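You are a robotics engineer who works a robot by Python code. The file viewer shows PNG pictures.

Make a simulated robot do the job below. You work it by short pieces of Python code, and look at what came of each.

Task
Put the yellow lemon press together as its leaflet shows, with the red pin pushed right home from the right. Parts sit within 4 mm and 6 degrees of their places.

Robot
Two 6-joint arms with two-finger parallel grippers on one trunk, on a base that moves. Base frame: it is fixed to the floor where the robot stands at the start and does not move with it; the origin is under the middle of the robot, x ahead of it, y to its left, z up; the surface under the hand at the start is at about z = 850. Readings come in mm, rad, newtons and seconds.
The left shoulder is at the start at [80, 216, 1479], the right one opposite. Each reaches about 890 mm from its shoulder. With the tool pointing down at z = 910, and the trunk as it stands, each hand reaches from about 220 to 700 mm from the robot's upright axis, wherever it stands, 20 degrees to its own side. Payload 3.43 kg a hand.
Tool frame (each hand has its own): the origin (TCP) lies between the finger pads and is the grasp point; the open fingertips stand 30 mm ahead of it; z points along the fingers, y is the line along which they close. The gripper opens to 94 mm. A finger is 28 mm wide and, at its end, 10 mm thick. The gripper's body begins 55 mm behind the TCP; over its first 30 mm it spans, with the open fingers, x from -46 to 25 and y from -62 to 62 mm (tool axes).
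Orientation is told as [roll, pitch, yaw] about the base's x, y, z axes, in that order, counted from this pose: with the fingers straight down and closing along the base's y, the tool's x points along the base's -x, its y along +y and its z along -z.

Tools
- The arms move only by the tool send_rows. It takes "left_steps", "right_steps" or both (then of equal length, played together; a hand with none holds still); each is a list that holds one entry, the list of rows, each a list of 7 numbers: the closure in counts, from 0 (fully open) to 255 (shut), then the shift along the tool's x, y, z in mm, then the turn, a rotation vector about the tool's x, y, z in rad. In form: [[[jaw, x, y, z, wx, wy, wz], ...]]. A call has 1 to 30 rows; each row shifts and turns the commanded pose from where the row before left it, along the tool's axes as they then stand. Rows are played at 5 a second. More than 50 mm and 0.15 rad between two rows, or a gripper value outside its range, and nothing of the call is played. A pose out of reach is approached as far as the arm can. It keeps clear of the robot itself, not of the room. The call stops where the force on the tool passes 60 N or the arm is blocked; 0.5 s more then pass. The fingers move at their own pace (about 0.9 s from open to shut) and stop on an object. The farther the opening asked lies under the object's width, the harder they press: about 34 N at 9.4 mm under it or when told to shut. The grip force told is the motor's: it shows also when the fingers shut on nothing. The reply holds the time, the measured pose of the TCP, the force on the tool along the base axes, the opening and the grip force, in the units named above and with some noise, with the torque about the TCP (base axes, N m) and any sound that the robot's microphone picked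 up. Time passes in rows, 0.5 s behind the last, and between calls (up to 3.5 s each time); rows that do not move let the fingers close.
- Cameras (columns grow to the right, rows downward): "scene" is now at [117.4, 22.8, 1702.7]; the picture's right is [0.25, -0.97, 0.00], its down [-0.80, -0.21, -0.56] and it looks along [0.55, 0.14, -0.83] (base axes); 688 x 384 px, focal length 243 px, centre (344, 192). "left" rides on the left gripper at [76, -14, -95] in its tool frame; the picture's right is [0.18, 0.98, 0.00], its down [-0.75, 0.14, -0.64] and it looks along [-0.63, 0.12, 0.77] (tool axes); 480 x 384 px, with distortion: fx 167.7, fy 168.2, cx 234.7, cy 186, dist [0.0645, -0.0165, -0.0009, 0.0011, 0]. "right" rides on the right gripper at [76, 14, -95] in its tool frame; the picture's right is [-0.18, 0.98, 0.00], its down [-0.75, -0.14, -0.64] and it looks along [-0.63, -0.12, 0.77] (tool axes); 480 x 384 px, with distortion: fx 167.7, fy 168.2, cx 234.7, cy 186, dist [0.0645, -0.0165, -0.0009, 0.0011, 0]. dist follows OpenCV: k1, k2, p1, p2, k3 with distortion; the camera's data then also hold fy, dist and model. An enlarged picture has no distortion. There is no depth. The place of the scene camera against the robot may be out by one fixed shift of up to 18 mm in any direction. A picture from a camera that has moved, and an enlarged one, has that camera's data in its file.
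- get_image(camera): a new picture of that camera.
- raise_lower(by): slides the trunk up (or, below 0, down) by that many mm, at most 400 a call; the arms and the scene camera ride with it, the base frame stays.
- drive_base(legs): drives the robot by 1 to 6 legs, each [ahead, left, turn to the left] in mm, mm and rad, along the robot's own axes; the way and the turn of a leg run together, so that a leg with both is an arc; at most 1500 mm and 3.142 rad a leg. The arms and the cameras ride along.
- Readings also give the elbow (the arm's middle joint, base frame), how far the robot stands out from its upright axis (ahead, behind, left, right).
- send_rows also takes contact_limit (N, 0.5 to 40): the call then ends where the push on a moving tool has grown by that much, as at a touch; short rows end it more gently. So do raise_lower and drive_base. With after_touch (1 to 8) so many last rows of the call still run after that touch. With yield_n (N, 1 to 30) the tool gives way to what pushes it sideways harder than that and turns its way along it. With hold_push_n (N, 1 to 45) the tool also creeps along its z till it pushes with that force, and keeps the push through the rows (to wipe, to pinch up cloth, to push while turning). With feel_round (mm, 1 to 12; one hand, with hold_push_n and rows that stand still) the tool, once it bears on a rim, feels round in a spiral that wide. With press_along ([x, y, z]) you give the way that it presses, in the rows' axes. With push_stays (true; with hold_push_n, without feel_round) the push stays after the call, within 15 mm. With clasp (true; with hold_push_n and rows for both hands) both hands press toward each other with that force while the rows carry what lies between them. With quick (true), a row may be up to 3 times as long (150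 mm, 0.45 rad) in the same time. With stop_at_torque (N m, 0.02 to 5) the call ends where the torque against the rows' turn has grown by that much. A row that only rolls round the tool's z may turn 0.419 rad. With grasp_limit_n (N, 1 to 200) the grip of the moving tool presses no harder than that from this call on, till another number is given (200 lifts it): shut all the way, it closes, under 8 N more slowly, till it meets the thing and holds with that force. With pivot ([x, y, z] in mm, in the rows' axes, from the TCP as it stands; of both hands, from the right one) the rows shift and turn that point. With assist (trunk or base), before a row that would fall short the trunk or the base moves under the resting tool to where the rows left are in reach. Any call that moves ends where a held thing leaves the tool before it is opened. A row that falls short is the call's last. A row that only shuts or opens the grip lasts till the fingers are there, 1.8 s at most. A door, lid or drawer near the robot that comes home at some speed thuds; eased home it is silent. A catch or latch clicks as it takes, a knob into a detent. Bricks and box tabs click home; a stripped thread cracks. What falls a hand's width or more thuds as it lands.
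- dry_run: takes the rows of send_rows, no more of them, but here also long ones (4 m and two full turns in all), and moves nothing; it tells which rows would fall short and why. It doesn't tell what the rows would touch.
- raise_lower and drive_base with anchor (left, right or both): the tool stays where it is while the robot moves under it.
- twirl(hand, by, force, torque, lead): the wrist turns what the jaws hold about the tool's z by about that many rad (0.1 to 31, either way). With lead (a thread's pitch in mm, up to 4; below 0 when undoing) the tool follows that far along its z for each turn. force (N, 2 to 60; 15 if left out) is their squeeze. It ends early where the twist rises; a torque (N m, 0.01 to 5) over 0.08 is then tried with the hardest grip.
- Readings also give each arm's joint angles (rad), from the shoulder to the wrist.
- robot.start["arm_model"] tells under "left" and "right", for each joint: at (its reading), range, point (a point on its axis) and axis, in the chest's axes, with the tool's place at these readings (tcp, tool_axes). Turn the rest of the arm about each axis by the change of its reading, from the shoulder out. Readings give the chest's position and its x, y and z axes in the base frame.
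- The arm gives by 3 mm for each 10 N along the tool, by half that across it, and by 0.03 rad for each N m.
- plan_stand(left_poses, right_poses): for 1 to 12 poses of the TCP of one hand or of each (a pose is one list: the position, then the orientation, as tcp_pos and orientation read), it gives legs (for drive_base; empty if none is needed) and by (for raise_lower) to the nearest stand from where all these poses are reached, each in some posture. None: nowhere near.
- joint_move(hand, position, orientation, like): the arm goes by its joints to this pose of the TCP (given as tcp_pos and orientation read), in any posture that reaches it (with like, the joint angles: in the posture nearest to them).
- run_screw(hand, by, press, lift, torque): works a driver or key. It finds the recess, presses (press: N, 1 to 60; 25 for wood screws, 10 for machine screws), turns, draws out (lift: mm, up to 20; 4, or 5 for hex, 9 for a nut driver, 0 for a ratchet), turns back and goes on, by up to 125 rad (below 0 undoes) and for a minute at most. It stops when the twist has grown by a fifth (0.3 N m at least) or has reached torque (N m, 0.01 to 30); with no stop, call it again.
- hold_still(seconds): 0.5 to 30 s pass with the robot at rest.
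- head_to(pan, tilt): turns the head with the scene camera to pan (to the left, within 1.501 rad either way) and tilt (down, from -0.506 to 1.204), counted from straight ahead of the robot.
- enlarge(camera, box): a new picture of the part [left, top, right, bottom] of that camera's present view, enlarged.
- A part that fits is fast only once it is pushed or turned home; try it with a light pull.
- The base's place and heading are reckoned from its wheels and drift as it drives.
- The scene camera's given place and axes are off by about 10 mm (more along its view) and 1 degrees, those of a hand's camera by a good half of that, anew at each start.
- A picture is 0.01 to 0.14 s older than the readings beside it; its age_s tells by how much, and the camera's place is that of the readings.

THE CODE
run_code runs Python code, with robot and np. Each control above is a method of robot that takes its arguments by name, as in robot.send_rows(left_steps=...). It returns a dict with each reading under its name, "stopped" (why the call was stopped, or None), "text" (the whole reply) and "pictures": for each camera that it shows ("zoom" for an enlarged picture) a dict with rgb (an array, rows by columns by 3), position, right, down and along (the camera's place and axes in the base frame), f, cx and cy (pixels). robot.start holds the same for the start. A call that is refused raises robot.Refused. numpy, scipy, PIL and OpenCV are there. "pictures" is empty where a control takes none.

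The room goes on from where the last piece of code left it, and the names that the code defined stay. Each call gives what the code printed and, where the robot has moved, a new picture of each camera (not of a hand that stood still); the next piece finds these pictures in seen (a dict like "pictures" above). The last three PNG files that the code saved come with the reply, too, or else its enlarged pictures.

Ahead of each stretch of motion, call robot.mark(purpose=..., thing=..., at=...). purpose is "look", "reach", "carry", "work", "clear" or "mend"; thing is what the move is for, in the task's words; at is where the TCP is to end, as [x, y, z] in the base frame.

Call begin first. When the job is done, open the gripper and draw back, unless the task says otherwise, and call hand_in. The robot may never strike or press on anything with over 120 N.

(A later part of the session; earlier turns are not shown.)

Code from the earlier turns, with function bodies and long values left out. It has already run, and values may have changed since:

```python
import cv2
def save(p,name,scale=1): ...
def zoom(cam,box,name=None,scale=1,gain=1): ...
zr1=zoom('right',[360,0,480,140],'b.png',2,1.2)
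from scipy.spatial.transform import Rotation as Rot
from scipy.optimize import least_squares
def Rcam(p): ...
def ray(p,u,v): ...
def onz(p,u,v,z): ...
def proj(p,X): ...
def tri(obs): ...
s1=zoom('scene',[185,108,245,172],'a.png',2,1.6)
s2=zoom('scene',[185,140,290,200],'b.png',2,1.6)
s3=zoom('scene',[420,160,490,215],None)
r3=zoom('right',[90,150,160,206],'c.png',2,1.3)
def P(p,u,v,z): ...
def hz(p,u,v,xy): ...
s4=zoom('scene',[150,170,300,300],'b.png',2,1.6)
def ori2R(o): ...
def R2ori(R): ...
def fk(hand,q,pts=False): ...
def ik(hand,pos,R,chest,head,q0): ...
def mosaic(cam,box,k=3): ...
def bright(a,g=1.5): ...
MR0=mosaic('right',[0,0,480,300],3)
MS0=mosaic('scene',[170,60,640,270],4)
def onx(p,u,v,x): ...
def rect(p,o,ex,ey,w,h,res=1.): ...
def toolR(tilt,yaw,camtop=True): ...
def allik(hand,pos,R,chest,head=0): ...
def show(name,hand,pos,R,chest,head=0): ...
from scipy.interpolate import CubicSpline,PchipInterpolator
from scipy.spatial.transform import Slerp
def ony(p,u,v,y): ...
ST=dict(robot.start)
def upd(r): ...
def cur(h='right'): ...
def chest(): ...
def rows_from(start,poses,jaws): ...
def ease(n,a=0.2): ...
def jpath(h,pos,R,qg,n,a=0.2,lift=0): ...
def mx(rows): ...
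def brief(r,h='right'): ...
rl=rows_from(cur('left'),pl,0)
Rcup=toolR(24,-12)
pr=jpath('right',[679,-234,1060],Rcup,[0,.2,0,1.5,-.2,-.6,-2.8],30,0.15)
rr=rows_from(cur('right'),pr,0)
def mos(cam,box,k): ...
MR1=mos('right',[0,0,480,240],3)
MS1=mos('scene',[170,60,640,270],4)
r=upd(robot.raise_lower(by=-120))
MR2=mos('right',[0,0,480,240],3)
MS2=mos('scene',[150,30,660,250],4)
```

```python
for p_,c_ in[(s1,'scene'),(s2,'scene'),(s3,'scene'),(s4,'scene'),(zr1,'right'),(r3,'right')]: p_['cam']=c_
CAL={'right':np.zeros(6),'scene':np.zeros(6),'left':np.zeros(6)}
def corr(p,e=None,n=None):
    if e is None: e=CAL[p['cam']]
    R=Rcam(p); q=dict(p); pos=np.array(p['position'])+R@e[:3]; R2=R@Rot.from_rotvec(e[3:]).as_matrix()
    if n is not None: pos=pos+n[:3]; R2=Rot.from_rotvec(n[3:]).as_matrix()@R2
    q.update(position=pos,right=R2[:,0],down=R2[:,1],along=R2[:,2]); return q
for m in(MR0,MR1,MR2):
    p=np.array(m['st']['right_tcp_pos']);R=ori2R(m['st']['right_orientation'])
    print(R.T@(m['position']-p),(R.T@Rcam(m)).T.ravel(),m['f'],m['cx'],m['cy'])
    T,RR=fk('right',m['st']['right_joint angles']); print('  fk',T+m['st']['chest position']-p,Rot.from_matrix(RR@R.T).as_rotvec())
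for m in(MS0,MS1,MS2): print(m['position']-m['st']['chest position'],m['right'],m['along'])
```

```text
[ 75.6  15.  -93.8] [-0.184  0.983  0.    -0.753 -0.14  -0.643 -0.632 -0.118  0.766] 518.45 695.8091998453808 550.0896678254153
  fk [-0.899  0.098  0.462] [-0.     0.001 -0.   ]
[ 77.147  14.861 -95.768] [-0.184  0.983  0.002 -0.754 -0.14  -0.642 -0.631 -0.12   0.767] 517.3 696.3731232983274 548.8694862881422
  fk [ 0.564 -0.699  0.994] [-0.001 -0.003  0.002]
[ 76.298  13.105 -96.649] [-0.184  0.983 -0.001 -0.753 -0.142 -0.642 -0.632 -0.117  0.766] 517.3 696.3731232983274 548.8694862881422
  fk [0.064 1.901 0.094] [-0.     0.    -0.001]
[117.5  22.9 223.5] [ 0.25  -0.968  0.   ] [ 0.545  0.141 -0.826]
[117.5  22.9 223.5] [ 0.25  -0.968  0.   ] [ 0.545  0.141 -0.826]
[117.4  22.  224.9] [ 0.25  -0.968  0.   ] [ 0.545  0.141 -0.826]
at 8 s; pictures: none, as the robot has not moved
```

```python
Rtc=Rcam(dict(right=[-0.1835,0.983,0],down=[-0.7530,-0.1406,-0.6428],along=[-0.6319,-0.118,0.766])); ttc=np.array([76.,14.2,-95.])
def toolcam(p):
    q=dict(p); q.update(position=ttc,right=Rtc[:,0],down=Rtc[:,1],along=Rtc[:,2]); return q
for i,m in enumerate([MR0,MR1,MR2]): m['vid']='R%d'%i
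for i,m in enumerate([MS0,MS1,MS2]): m['vid']='S%d'%i
for m in(s1,s2,s3,s4): m['vid']='S0'
for m in(zr1,r3): m['vid']='R0'
TR=[[(MR0,311,531),(MR1,803,490),(MR2,806,363),(MS0,1196,538)],
[(MR1,718,315),(MR2,694,167),(MS0,1191,405)],
[(MR0,617.5,548.5),(MR1,308,555),(MR2,83,443),(MS1,903.5,412.5)],
[(MR0,595.5,574),(MR1,317,514),(MR2,82.5,377),(MS1,929,396)],
[(MR0,657,435.5),(MR2,27,700),(MS1,828.5,490.5)],
[(MR2,273.5,542.5),(MS1,986,497.5)],
[(MR0,537.5,305.5),(MS1,868,598)],
[(MR0,319.5,356.5),(MS1,1063,637.5)],
[(MR0,345,540),(MR1,688.5,506),(MR2,629,339),(MS0,1141,502)],
[(s2,1106/2,472/2),(zr1,712/2,311/2)],[(s2,1171/2,472/2),(zr1,628/2,349/2)],[(s2,1138/2,163/2),(zr1,663/2,670/2)],[(s2,1201/2,160/2),(zr1,595/2,696/2)]]
SYM=[((492,456),(842,396)),((296,755),(957,682)),((429,740),(790,701))]
from scipy.sparse import lil_matrix
def BA(TR,useS=True,sig=1.0,verbose=True,groups={}):
    views={}
    for t in TR:
        for o in t: views.setdefault(o[0]['vid'],o[0])
    vids=list(views); nv=len(vids); gs=sorted(set(groups.values())); ng=len(gs)
    vi=np.array([vids.index(o[0]['vid']) for t in TR for o in t]); pi=np.array([i for i,t in enumerate(TR) for o in t])
    xy=np.array([[(o[1]-o[0]['cx'])/o[0]['f'],(o[2]-o[0]['cy'])/o[0]['f']] for t in TR for o in t]); ff=np.array([min(o[0]['f'],1000) for t in TR for o in t])
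    X0=np.array([tri([(corr(o[0]),o[1],o[2]) for o in t])[0] for t in TR])
    nc=12+6*nv+3*ng
    def cams(x):
        out=[]
        for k,v in enumerate(vids):
            c=corr(views[v],x[:6] if views[v]['cam']=='right' else x[6:12],x[12+6*k:18+6*k]); pos,R=c['position'],np.c_[c['right'],c['down'],c['along']]
            if v in groups:
                g=x[12+6*nv+3*gs.index(groups[v]):][:3]; G=Rot.from_euler('z',g[2]).as_matrix(); pos=G@pos+[g[0],g[1],0]; R=G@R
            out.append((pos,R))
        return np.array([c[0] for c in out]),np.array([c[1] for c in out])
    def pts(C,Rm):
        d=np.einsum('nij,nj->ni',Rm[vi],np.c_[xy,np.ones(len(xy))]); d/=np.linalg.norm(d,axis=1)[:,None]
        w=(ff/np.linalg.norm(X0[pi]-C[vi],axis=1))**2
        M=(np.eye(3)-d[:,:,None]*d[:,None,:])*w[:,None,None]; A=np.zeros((len(TR),3,3));b=np.zeros((len(TR),3))
        np.add.at(A,pi,M);np.add.at(b,pi,np.einsum('nij,nj->ni',M,C[vi])); return np.linalg.solve(A,b[...,None])[...,0]
    def rep(x):
        C,Rm=cams(x); X=pts(C,Rm); c=np.einsum('nij,ni->nj',Rm[vi],X[pi]-C[vi]); return (c[:,:2]/c[:,2:]-xy)*ff[:,None],X
    def sym(x):
        tc=corr(toolcam(MR0),x[:6]); out=[];P_=[]
        for a,b in SYM:
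            o,d=ray(tc,*a);o2,d2=ray(tc,*b);m=np.array([1,-1,1]);o2=o2*m;d2=d2*m
            n=np.cross(d,d2);n/=np.linalg.norm(n); out.append((o-o2)@n/0.3)
            s=np.linalg.lstsq(np.c_[d,-d2],o2-o,rcond=None)[0];P_.append(o+d*s[0])
        out+=[(abs(P_[0][1])-47.05)/0.5,(P_[0][2]-30)/1.5]
        return np.array(out),P_
    def f(x):
        r_=rep(x)[0].ravel()/sig; r_=np.sign(r_)*np.sqrt(2*4*(np.sqrt(1+r_**2/4)-1))
        pri=np.r_[x[:3]/6,x[3:6]/.01,x[6:9]/12,x[9:12]/.017,(x[12:12+6*nv].reshape(-1,6)/[.5,.5,.5,.001,.001,.001]).ravel(),(x[12+6*nv:].reshape(-1,3)/[30,30,.03]).ravel()]
        return np.r_[r_,pri,sym(x)[0]*useS]
    x0=np.zeros(nc);x0[:6]=CAL['right'];x0[6:12]=CAL['scene']
    sc=np.r_[np.tile([1,1,1,.002,.002,.002],2+nv),np.tile([1,1,.002],ng)]
    s=least_squares(f,x0,x_scale=sc,max_nfev=30); r_,X=rep(s.x)
    sd=np.sqrt(np.diag(np.linalg.inv(s.jac.T@s.jac)))
    if verbose:
        print('right',s.x[:3],s.x[3:6]*1000,'sd',sd[:3],sd[3:6]*1000);print('scene',s.x[6:9],s.x[9:12]*1000,'sd',sd[6:9],sd[9:12]*1000);print('rms',np.sqrt((r_**2).mean()),'sym',sym(s.x),'groups',s.x[12+6*nv:])
    return s.x,X,r_,{v:s.x[12+6*k:18+6*k] for k,v in enumerate(vids)}
x,X,res,NZ=BA(TR,False); print(X)
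x,X,res,NZ=BA(TR,True); print(X)
```

```text
right [ 3.701  1.356 -0.523] [-3.576 15.47   4.594] sd [2.013 2.113 5.435] [4.112 3.873 7.361]
scene [-13.561   0.56    3.737] [ 2.672 -9.496 -3.255] sd [5.838 5.979 7.212] [5.76  5.385 7.526]
rms 0.7601803857412368 sym (array([-0.492, -0.906, -0.777, -3.882, -4.14 ]), [array([ 16.176, -45.109,  23.79 ]), array([ 28.297, -35.727, -66.055]), array([ 28.61 , -19.443, -66.293])]) groups []
[[ 791.997 -316.351  856.075]
 [ 988.643 -317.527  850.314]
 [ 839.864    5.422  908.008]
 [ 851.318  -17.169  927.649]
 [ 749.999   64.302  864.83 ]
 [ 749.701  -91.782  906.284]
 [ 622.106    2.521  876.771]
 [ 627.815 -183.7    873.524]
 [ 775.102 -238.808  916.129]
 [ 624.391  486.621  922.919]
 [ 631.565  468.278  919.771]
 [ 747.943  530.843  925.801]
 [ 755.949  511.654  923.909]]
right [4.848 0.664 0.296] [-3.916 13.687  1.901] sd [0.549 1.508 2.33 ] [4.086 2.682 2.362]
scene [-13.101   1.165   2.864] [ 2.207 -9.928 -6.037] sd [5.692 5.93  5.154] [5.581 5.349 3.327]
rms 0.7771159143299329 sym (array([ 0.17 , -0.177, -0.397,  0.004, -0.065]), [array([ 13.389, -47.052,  29.903]), array([ 25.262, -37.863, -63.334]), array([ 25.582, -20.623, -63.515])]) groups []
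[[ 792.877 -316.948  855.561]
 [ 990.034 -317.621  849.49 ]
 [ 840.285    5.505  907.077]
 [ 851.856  -17.078  926.735]
 [ 750.087   64.241  863.831]
 [ 750.349  -92.107  905.215]
 [ 622.578    2.029  875.025]
 [ 628.432 -184.531  872.547]
 [ 776.074 -239.505  915.243]
 [ 624.63   488.316  918.948]
 [ 631.852  469.872  915.855]
 [ 749.011  533.352  921.266]
 [ 757.088  514.063  919.41 ]]
at 8 s; pictures: none, as the robot has not moved
```

```python
CAL['right']=x[:6].copy();CAL['scene']=x[6:12].copy()
def C(p): return corr(p,None,NZ.get(p.get('vid')))
def circ(c,r,n=72,a=(1,0,0),b=(0,1,0)):
    t=np.linspace(0,2*np.pi,n+1); return np.array(c,float)+r*(np.outer(np.cos(t),a)+np.outer(np.sin(t),b))
def fitcirc(p,uvs,z):
    X=np.array([onz(p,u,v,z)[:2] for u,v in uvs]); s=least_squares(lambda c:np.linalg.norm(X-c[:2],axis=1)-c[2],np.r_[X.mean(0),20]); return s.x.round(2),np.abs(s.fun).max().round(2)
def overlay(p,lines,box=None,scale=2,g=1.3,col=(0,255,0),grid=0):
    a=bright(p['rgb'],g)
    if box is None: box=[0,0,a.shape[1],a.shape[0]]
    a=cv2.resize(a[box[1]:box[3],box[0]:box[2]],None,fx=scale,fy=scale,interpolation=cv2.INTER_CUBIC)
    for L in lines:
        uv=(proj(p,L)-box[:2])*scale-.5
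        if len(uv)==1: cv2.drawMarker(a,tuple(int(round(v)) for v in uv[0]),col,0,9,1)
        else: cv2.polylines(a,[np.clip(uv*16,-1e6,1e6).astype(np.int32)],False,col,1,cv2.LINE_AA,4)
    return a
for z in(913,916,919):
    print(z,fitcirc(C(MR2),[(552,355),(645,285),(703,322),(612,400),(575,311),(680,372)],z),fitcirc(C(MR1),[(639.5,511),(693,464),(736.5,502),(683,550)],z),fitcirc(C(r3),[(237/2,405/2),(325/2,339/2),(537/2,485/2),(440/2,550/2)],z))
for z in(846,850,854): print(z,fitcirc(C(MR2),[(720,445),(712,472),(690,492),(660,499),(632,490),(619,475)],z))
L=[circ([776,-239.5,916],26.5),circ([776,-239.5,850],26.5)]
save(np.hstack([overlay(C(MR2),L,[520,260,760,520],3),overlay(C(MR1),L,[600,400,780,660],3)]),'a.png')
```

```text
913 (array([ 780.05, -238.64,   29.13]), np.float64(0.31)) (array([ 777.17, -238.83,   28.54]), np.float64(0.02)) (array([ 777.72, -238.66,   28.27]), np.float64(0.08))
916 (array([ 776.44, -238.68,   28.49]), np.float64(0.3)) (array([ 775.31, -238.84,   28.21]), np.float64(0.02)) (array([ 775.79, -235.72,   28.05]), np.float64(0.08))
919 (array([ 772.82, -238.73,   27.84]), np.float64(0.29)) (array([ 773.44, -238.86,   27.87]), np.float64(0.02)) (array([ 773.86, -232.79,   27.83]), np.float64(0.08))
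846 (array([ 775.6 , -238.84,   25.75]), np.float64(0.25))
850 (array([ 772.47, -238.88,   25.24]), np.float64(0.24))
854 (array([ 769.34, -238.91,   24.73]), np.float64(0.24))
at 8 s; pictures: a.png
```

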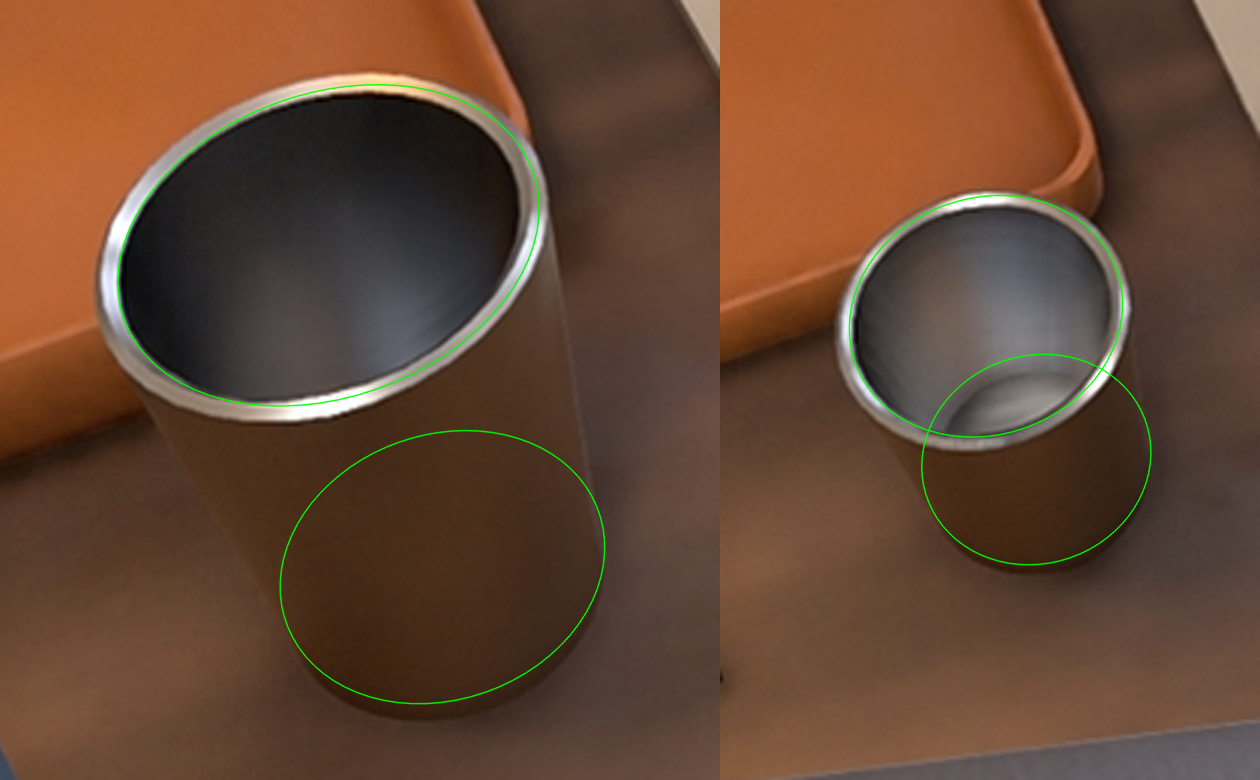

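```python
print('knob',tri([(C(MR2),368,410),(C(MS1),1031,470)]))
def cpath(way,n=None,a=0.25,vmax=30,wmax=0.11,h='right',start=None):
    W=[start or cur(h)]+[(np.array(p,float),R) for p,R in way]
    d=[max(np.linalg.norm(W[i+1][0]-W[i][0])/vmax,Rot.from_matrix(W[i][1].T@W[i+1][1]).magnitude()/wmax,1e-3) for i in range(len(W)-1)]
    s=np.r_[0,np.cumsum(d)]
    if n is None: n=max(2,int(np.ceil(s[-1]/(1-a))))
    sp=PchipInterpolator(s,[w[0] for w in W]); sl=Slerp(s,Rot.from_matrix([w[1] for w in W]))
    return [(sp(t),sl(min(t,s[-1])).as_matrix()) for t in ease(n,a)*s[-1]]
def hold(j,n=1): return [[float(j),0,0,0,0,0,0] for _ in range(n)]
g=np.array([775.5,-238.7,888]); tcp=g-8*Rcup[:,2]
ps=cpath([(tcp,Rcup)],vmax=16)
rows=rows_from(cur(),ps,0)+hold(255,2); print(len(rows),mx(rows))
robot.mark(purpose='reach',thing='cup of the lemon press',at=tcp.tolist())
r=upd(robot.send_rows(right_steps=[rows],grasp_limit_n=30)); brief(r)
MR3=mos('right',[0,0,480,240],3); MR3['vid']='R3'; save(MR3,'a.png')
```

```text
knob (array([ 794.413, -132.597,  909.718]), [0.33300134034222145, 0.33300134034202344])
11 (np.float64(15.1), np.float64(0.001))
stopped: None | pos [769.8, -235.1, 891.5] ori [0.011, 1.149, 2.941] F [0.1, 0.1, -0.2] T [0.01, -0.01, -0.03] open 58.4 27.8 q [-0.038, 0.466, 0.0, 0.979, -0.658, -0.382, -2.421] chest [0.0, 0.5, 1357.9] base [-1.2, 0.9, -0.002]
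  > right joints allow a turn about the tool's z of: [5.411, -0.524]
at 12 s; pictures: scene, right, a.png
```

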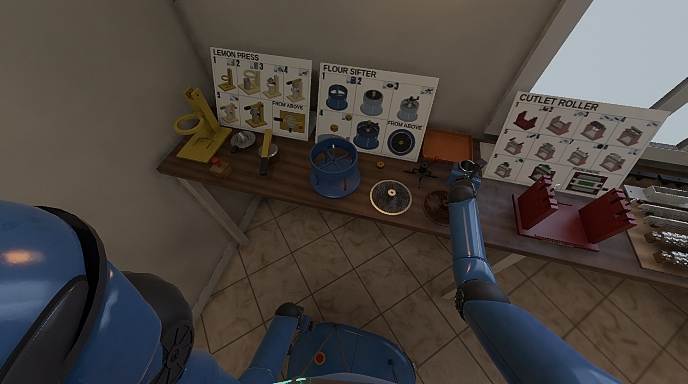

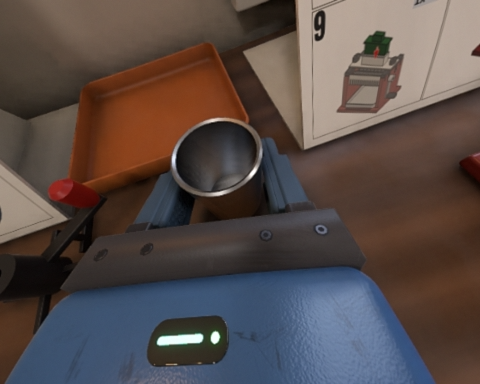

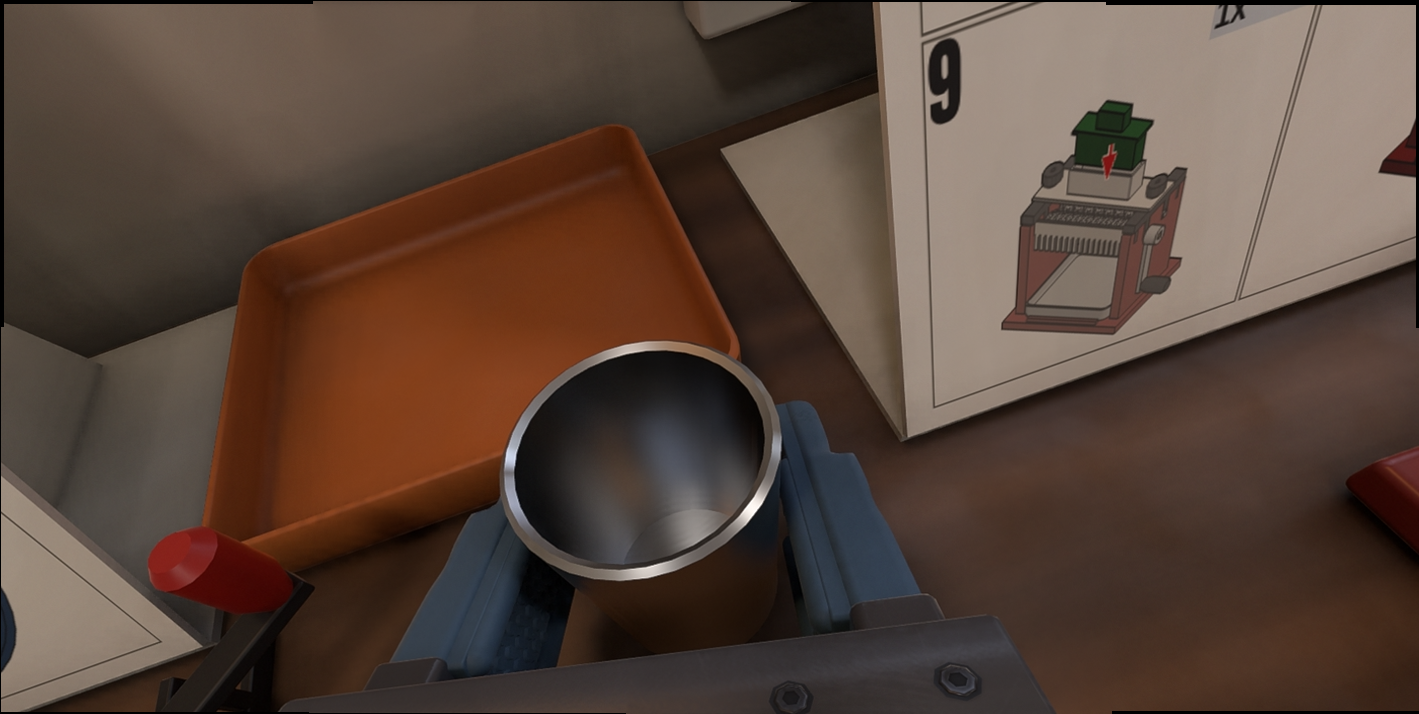

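```python
rim3=[(500.5,475),(518,412),(570,364),(665,340.5),(745,365),(782,438),(752,518),(690,566),(620,580.5),(540,553)]
for z in(910,913,916,919): print(z,fitcirc(C(MR3),rim3,z))
TR[0].append((MR3,903,439)); TR[1].append((MR3,721,150))
x,X,res,NZ=BA(TR,True); print(X[:2])
CAL['right']=x[:6].copy();CAL['scene']=x[6:12].copy()
for z in(910,913,916,919): print(z,fitcirc(C(MR3),rim3,z),fitcirc(C(MR2),[(552,355),(645,285),(703,322),(612,400),(575,311),(680,372)],z))
z=zoom('right',[160,105,310,225],'a.png',2,1.5)
z=zoom('scene',[440,150,500,190],'b.png',2,1.5)
T,RR=fk('right',ST['right_joint angles']); print(T+ST['chest position'])
```

```text
910 (array([ 782.71, -235.76,   31.15]), np.float64(0.64))
913 (array([ 780.24, -235.96,   30.09]), np.float64(0.61))
916 (array([ 777.77, -236.16,   29.03]), np.float64(0.59))
919 (array([ 775.29, -236.37,   27.97]), np.float64(0.57))
right [4.773 1.117 0.709] [-2.427 14.943  1.397] sd [0.49  1.262 2.28 ] [3.424 2.415 2.351]
scene [-14.63    1.873   3.449] [ 2.943 -9.106 -6.281] sd [5.55  5.877 5.119] [5.542 5.235 3.272]
rms 0.8651434273299068 sym (array([ 0.387, -0.199, -0.408,  0.087,  0.096]), [array([ 12.853, -47.093,  30.145]), array([ 24.859, -37.719, -63.329]), array([ 25.245, -20.516, -63.556])]) groups []
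[[ 796.22  -317.507  851.564]
 [ 991.002 -317.53   849.1  ]]
910 (array([ 781.85, -236.62,   31.  ]), np.float64(0.61)) (array([ 783.21, -238.26,   29.69]), np.float64(0.31))
913 (array([ 779.37, -236.82,   29.94]), np.float64(0.59)) (array([ 779.59, -238.3 ,   29.04]), np.float64(0.3))
916 (array([ 776.9 , -237.01,   28.89]), np.float64(0.57)) (array([ 775.97, -238.34,   28.39]), np.float64(0.29))
919 (array([ 774.42, -237.21,   27.83]), np.float64(0.54)) (array([ 772.35, -238.38,   27.74]), np.float64(0.29))
[ 768.62  -235.868  890.703]
at 12 s; pictures: a.png, b.png
```

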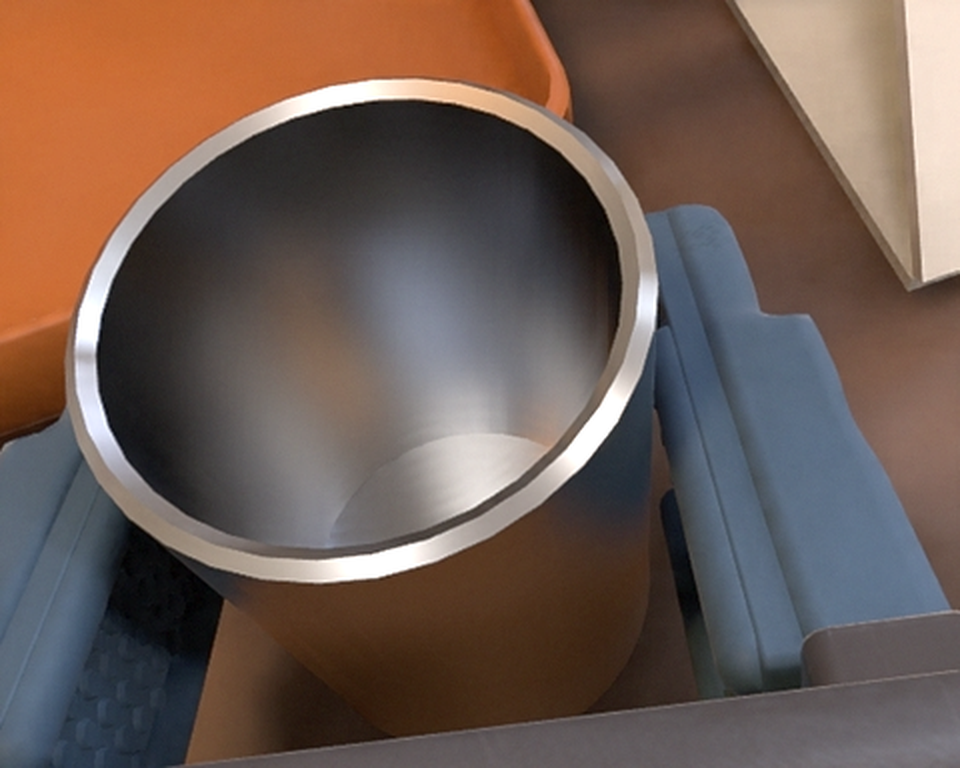

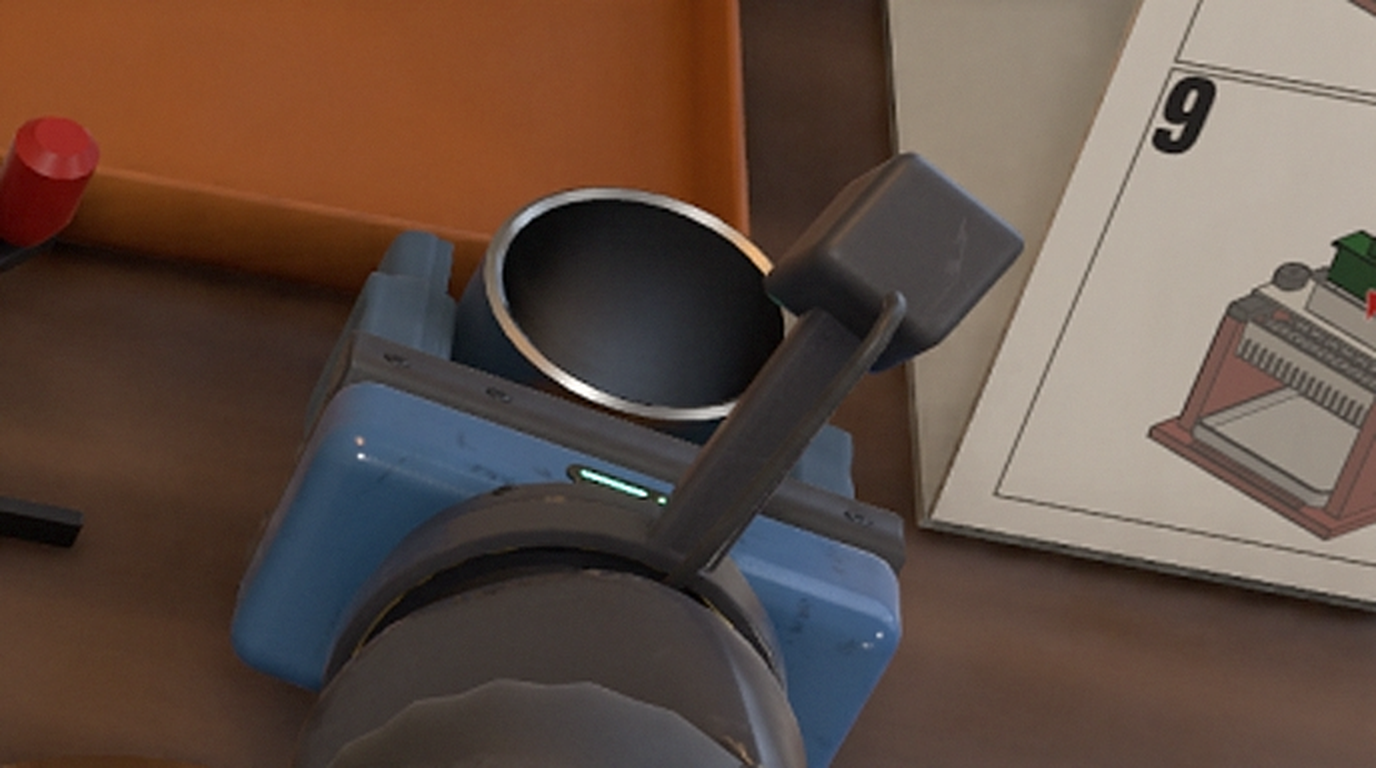

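```python
c2=C(s2);c1_=C(s1)
print([P(c2,*uv,861) for uv in [(107,437),(470,520),(745,105)]])
print('ring',fitcirc(c1_,np.array([(398,490),(712,425),(590,345),(500,562)])/2,968))
print('wall',[P(C(s4),*uv,0) for uv in [(834,411),(915,245)]],'table',P(C(s4),388,98,849))
print('pin',P(c2,566,503,920))
def fkw(st=None,h='right'):
    st=st or ST; T,RR=fk(h,st[h+'_joint angles']); Rc=np.array(st['chest axes']).T; return Rc@T+st['chest position'],Rc@RR
def est(h='right'):
    p,R=cur(h);p2,R2=fkw(None,h); return (p+p2)/2,Rot.from_matrix([R,R2]).mean().as_matrix()
pg,Rg=est(); print(pg,Rot.from_matrix(Rg@Rcup.T).as_rotvec())
cup_t=Rg.T@(np.array([776.5,-237.1,849])-pg); cup_up=Rg.T@[0,0,1]; print(cup_t,cup_up)
CMD=(tcp.copy(),Rcup.copy())
ch=[150,520,1358]
show('ins','right',[676,790,905],toolR(24,8),ch)
show('preins','right',[535,770,990],toolR(24,8),ch)
show('mid','right',[600,780,915],toolR(24,8),ch)
def track(ps,h='right',q=None,c=None,hd=None,every=3):
    c0,Rc=chest()
    if c is None:c=c0
    if hd is None: hd=np.arctan2(Rc[1,0],Rc[0,0])
    if q is None:q=np.array(ST[h+'_joint angles'])
    Rc=Rot.from_euler('z',hd).as_matrix()
    for i,(p,R) in enumerate(ps):
        q,e=ik(h,p,R,c,hd,q); pts=fk(h,q,True)[2]
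        if i%every==0 or i==len(ps)-1 or e>.5: print(i,p.round(),q.round(2),round(e,1),'elb',(Rc@pts[3]+c).round(),'wr',(Rc@pts[5]+c).round())
    return q
ps=cpath([([755,-233,945],Rcup),([620,-130,1010],toolR(24,-10)),([440,60,1010],toolR(24,0)),([385,250,990],toolR(24,8))],vmax=34,a=.2,start=est())
track(ps); rows=rows_from(est(),ps,255); print(len(rows),mx(rows)); print(robot.dry_run(right_steps=[rows])['text'])
```

```text
[array([587.718, 862.186, 861.   ]), array([588.041, 721.644, 861.   ]), array([787.51 , 726.706, 861.   ])]
ring (array([674.73, 800.93,  52.82]), np.float64(0.4))
wall [array([639.049, 915.785,   0.   ]), array([887.194, 923.213,   0.   ])] table [514.577 907.581 849.   ]
pin [568.463 647.718 920.   ]
[ 769.14  -235.484  890.986] [-0.005  0.004 -0.002]
[-35.225  -0.184  24.058] [ 0.912  0.005 -0.409]
ins [150, 520, 1358]
    [-1.055  0.541  0.     0.898 -1.143 -0.92  -1.73 ] elbow [ 338.  494. 1067.] wrist [491. 764. 988.]
    [-1.055  0.541  0.     0.897  1.998  0.92   1.412] elbow [ 338.  494. 1067.] wrist [491. 764. 988.]
preins [150, 520, 1358]
    [-1.305  0.293  0.     1.555 -1.042 -1.333 -2.   ] elbow [ 267.  439. 1022.] wrist [ 350.  744. 1073.]
    [-1.305  0.293  0.     1.555  2.099  1.333  1.142] elbow [ 267.  439. 1022.] wrist [ 350.  744. 1073.]
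mid [150, 520, 1358]
    [-1.181  0.379  0.     1.192 -1.094 -1.091 -1.805] elbow [ 294.  460. 1035.] wrist [415. 754. 998.]
    [-1.181  0.379  0.     1.191  2.047  1.091  1.337] elbow [ 294.  460. 1035.] wrist [415. 754. 998.]
0 [ 769. -235.  895.] [-0.04  0.46  0.    1.   -0.63 -0.39 -2.45] 0.0 elb [ 275. -208. 1050.] wr [ 586. -196.  978.]
3 [ 756. -233.  942.] [-0.04  0.4   0.    1.25 -0.45 -0.55 -2.65] 0.0 elb [ 254. -208. 1038.] wr [ 573. -194. 1026.]
6 [ 695. -194.  991.] [-0.13  0.24  0.    1.64 -0.42 -0.79 -2.7 ] 0.0 elb [ 200. -199. 1014.] wr [ 511. -158. 1074.]
9 [ 612. -123. 1010.] [-0.34  0.07  0.    1.91 -0.57 -0.97 -2.57] 0.0 elb [ 140. -194.  999.] wr [ 428.  -92. 1093.]
12 [ 534.  -55. 1010.] [-0.59 -0.05  0.    2.05 -0.72 -1.08 -2.43] 0.0 elb [  95. -205.  994.] wr [ 348.  -37. 1093.]
15 [ 464.   20. 1010.] [-0.89 -0.08  0.    2.08 -0.88 -1.23 -2.27] 0.0 elb [  85. -209.  994.] wr [ 277.   26. 1093.]
18 [ 421.  104. 1008.] [-1.11  0.02  0.    1.97 -0.97 -1.34 -2.17] 0.0 elb [  99. -176.  996.] wr [ 234.   98. 1091.]
21 [393. 197. 997.] [-1.26  0.18  0.    1.74 -1.02 -1.36 -2.07] 0.0 elb [ 111. -119. 1008.] wr [ 207.  177. 1081.]
24 [385. 247. 990.] [-1.3   0.28  0.    1.57 -1.04 -1.34 -2.01] 0.0 elb [ 116.  -83. 1021.] wr [ 200.  221. 1074.]
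25 [385. 250. 990.] [-1.3   0.29  0.    1.56 -1.04 -1.33 -2.  ] 0.0 elb [ 117.  -80. 1022.] wr [ 200.  224. 1073.]
26 (np.float64(39.3), np.float64(0.024))
right hand would fall short: row 18, 19, 20, 21, 22, 23, 24, 25, 26 (row 18: the arm would meet the robot's body; short by 4.0 mm and 0.0 rad; no clear posture reaches the last pose from here; it does with the base -141.0 mm ahead and 141.0 to the left; with assist the robot looks for a place from which the rows are in reach)
at 12 s; pictures: scene
```

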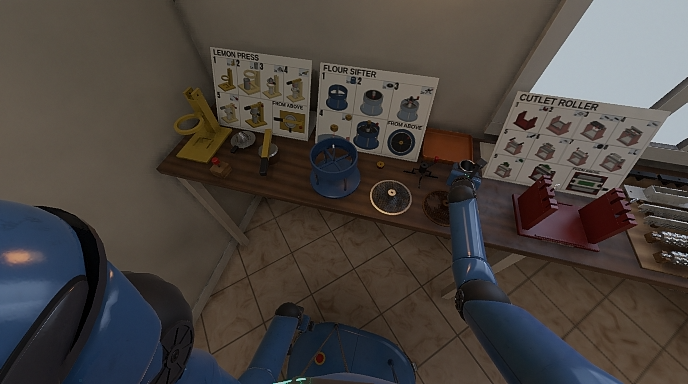

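```python
lp=robot.get_image(camera='left')['pictures']['left']
print([onz(lp,u,v,120)[:2].round() for u,v in[(280,5),(268,55),(245,90),(200,107),(100,96),(0,62)]], onz(lp,265,70,40).round())
def torobot(p,R,b):
    G=Rot.from_euler('z',b[2]).as_matrix(); return G.T@(np.array(p,float)-[b[0],b[1],0]),G.T@R
for b in([100,515,np.radians(20)],[90,530,np.radians(15)],[110,510,np.radians(25)]):
    W=[torobot(p,toolR(24,10),b) for p in([540,775,985],[595,783,915],[668,797,903])]
    way=[([755,-233,945],Rcup),([640,-140,1005],toolR(24,-12))]+W
    rows=rows_from(est(),[(np.array(p,float),R) for p,R in way],255)
    print(b,W[0][0],robot.dry_run(right_steps=[rows])['text'])
    track(W,every=1)
```

```text
[array([ 30., 302.]), array([111., 303.]), array([192., 264.]), array([257., 144.]), array([ 284., -126.]), array([ 251., -340.])] [146. 317.  40.]
[100, 515, np.float64(0.3490658503988659)] [502.39   93.831 985.   ] every row is in reach
0 [502.  94. 985.] [-0.96  0.18  0.    1.69 -1.02 -1.32 -2.04] 0.0 elb [ 138. -131. 1008.] wr [ 318.  126. 1068.]
1 [557.  83. 915.] [-0.85  0.24  0.    1.4  -1.06 -1.1  -1.88] 0.0 elb [ 161. -124. 1015.] wr [372. 115. 998.]
2 [630.  71. 903.] [-0.72  0.38  0.    1.15 -1.07 -0.94 -1.85] 0.0 elb [ 207. -104. 1035.] wr [446. 103. 986.]
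[90, 530, np.float64(0.2617993877991494)] [498.077 120.183 985.   ] every row is in reach
0 [498. 120. 985.] [-0.99  0.2   0.    1.67 -1.   -1.27 -2.07] 0.0 elb [ 139. -126. 1010.] wr [ 311.  137. 1068.]
1 [553. 114. 915.] [-0.88  0.26  0.    1.36 -1.05 -1.05 -1.9 ] 0.0 elb [ 163. -115. 1018.] wr [367. 130. 998.]
2 [627. 108. 903.] [-0.76  0.42  0.    1.09 -1.07 -0.89 -1.85] 0.0 elb [ 212.  -91. 1042.] wr [441. 125. 986.]
[110, 510, np.float64(0.4363323129985824)] [501.706  58.446 985.   ] every row is in reach
0 [502.  58. 985.] [-0.93  0.14  0.    1.74 -1.05 -1.37 -2.02] 0.0 elb [ 133. -144. 1005.] wr [ 321.  107. 1068.]
1 [555.  42. 915.] [-0.81  0.19  0.    1.46 -1.07 -1.15 -1.87] 0.0 elb [ 153. -139. 1009.] wr [374.  91. 998.]
2 [627.  24. 903.] [-0.67  0.32  0.    1.25 -1.07 -0.99 -1.86] 0.0 elb [ 197. -123. 1025.] wr [446.  73. 986.]
at 12 s; pictures: scene
```

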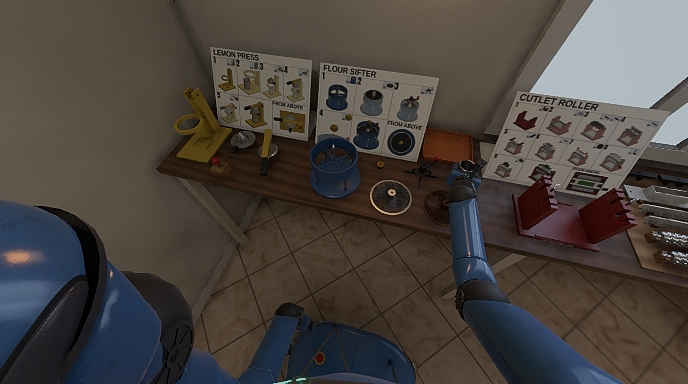

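```python
b=[100,515,np.radians(20)]
pc,Rc_=torobot([538,775,980],toolR(24,10),b)
ps=cpath([([757,-233,940],Rcup),([640,-120,985],toolR(24,-11)),(pc,Rc_)],vmax=34,a=.22,start=CMD)
rows=rows_from(CMD,ps,255); print(len(rows),mx(rows))
robot.mark(purpose='carry',thing='cup of the lemon press',at=[668,796,903])
r=upd(robot.send_rows(right_steps=[rows])); brief(r); print('aim',pc,'est',est()[0],Rot.from_matrix(est()[1]@Rc_.T).as_rotvec())
if r['stopped'] is None and r['right_opening']>45:
    th=b[2]; V=np.array([[np.sin(th),-(1-np.cos(th))],[1-np.cos(th),np.sin(th)]])/th
    d1=V@[30,120]; G=Rot.from_euler('z',th).as_matrix()[:2,:2]; d2=G.T@(np.array(b[:2])-d1)
    r=upd(robot.drive_base(legs=[[30,120,float(th)],[float(d2[0]),float(d2[1]),0]])); brief(r); print(r['stands out'],r['head pan, tilt'])
```

```text
18 (np.float64(40.3), np.float64(0.003))
stopped: None | pos [501.1, 96.4, 978.9] ori [0.015, 1.146, 2.98] F [0.0, -0.5, -0.7] T [0.01, 0.0, -0.01] open 58.4 27.7 q [-0.97, 0.188, 0.0, 1.665, -1.033, -1.325, -2.019] chest [-0.2, 0.7, 1357.9] base [-1.2, 0.9, -0.002]
  > right joints allow a turn about the tool's z of: [4.887, -0.873]
aim [500.511  94.515 980.   ] est [500.904  96.815 978.45 ] [-0.005  0.005 -0.002]
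stopped: None | pos [527.7, 776.4, 979.1] ori [0.01, 1.15, -2.951] F [-0.4, 0.3, -1.2] T [0.0, 0.04, 0.02] open 58.4 28.1 q [-0.969, 0.187, 0.0, 1.667, -1.031, -1.323, -2.019] chest [92.5, 510.0, 1359.0] base [91.8, 510.9, 0.361]
[540.0, 403.0, 343.0, 367.0] [0.253, 0.972]
at 20 s; pictures: scene, right, left
```

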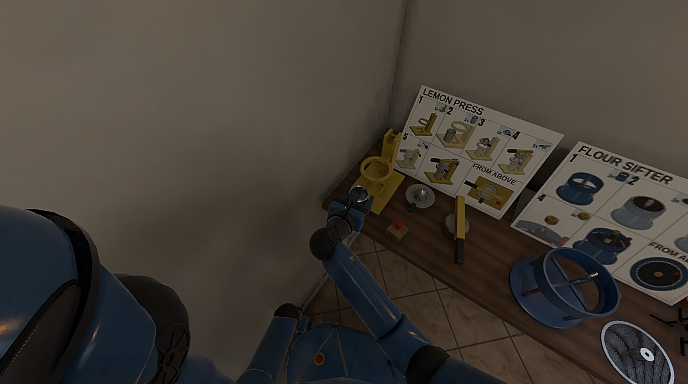

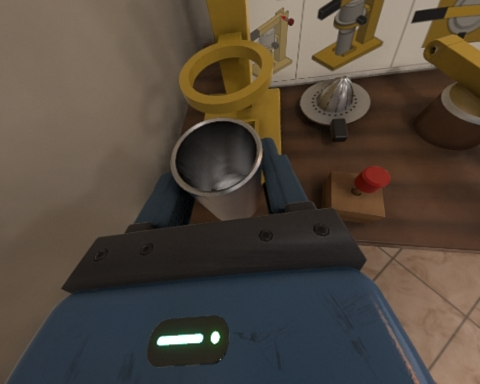

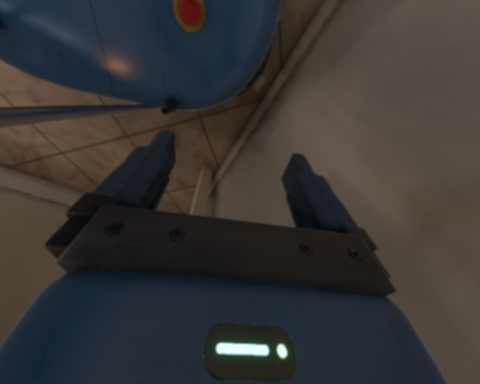

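```python
def mos(cam,box,k,vid=None):
    m=mosaic(cam,box,k); m['st']={a:b for a,b in ST.items() if a not in('pictures','arm_model')}; m['vid']=vid; return m
MR4=mos('right',[160,0,480,240],5,'R4'); save(bright(MR4['rgb'],1.3),'a.png')
MS4=mos('scene',[320,110,520,275],6,'S4'); save(bright(MS4['rgb'],1.6),'b.png')
print(MR4['rgb'].shape,MS4['rgb'].shape)
```

```text
(1187, 1575, 3) (989, 1200, 3)
at 20 s; pictures: a.png, b.png
```

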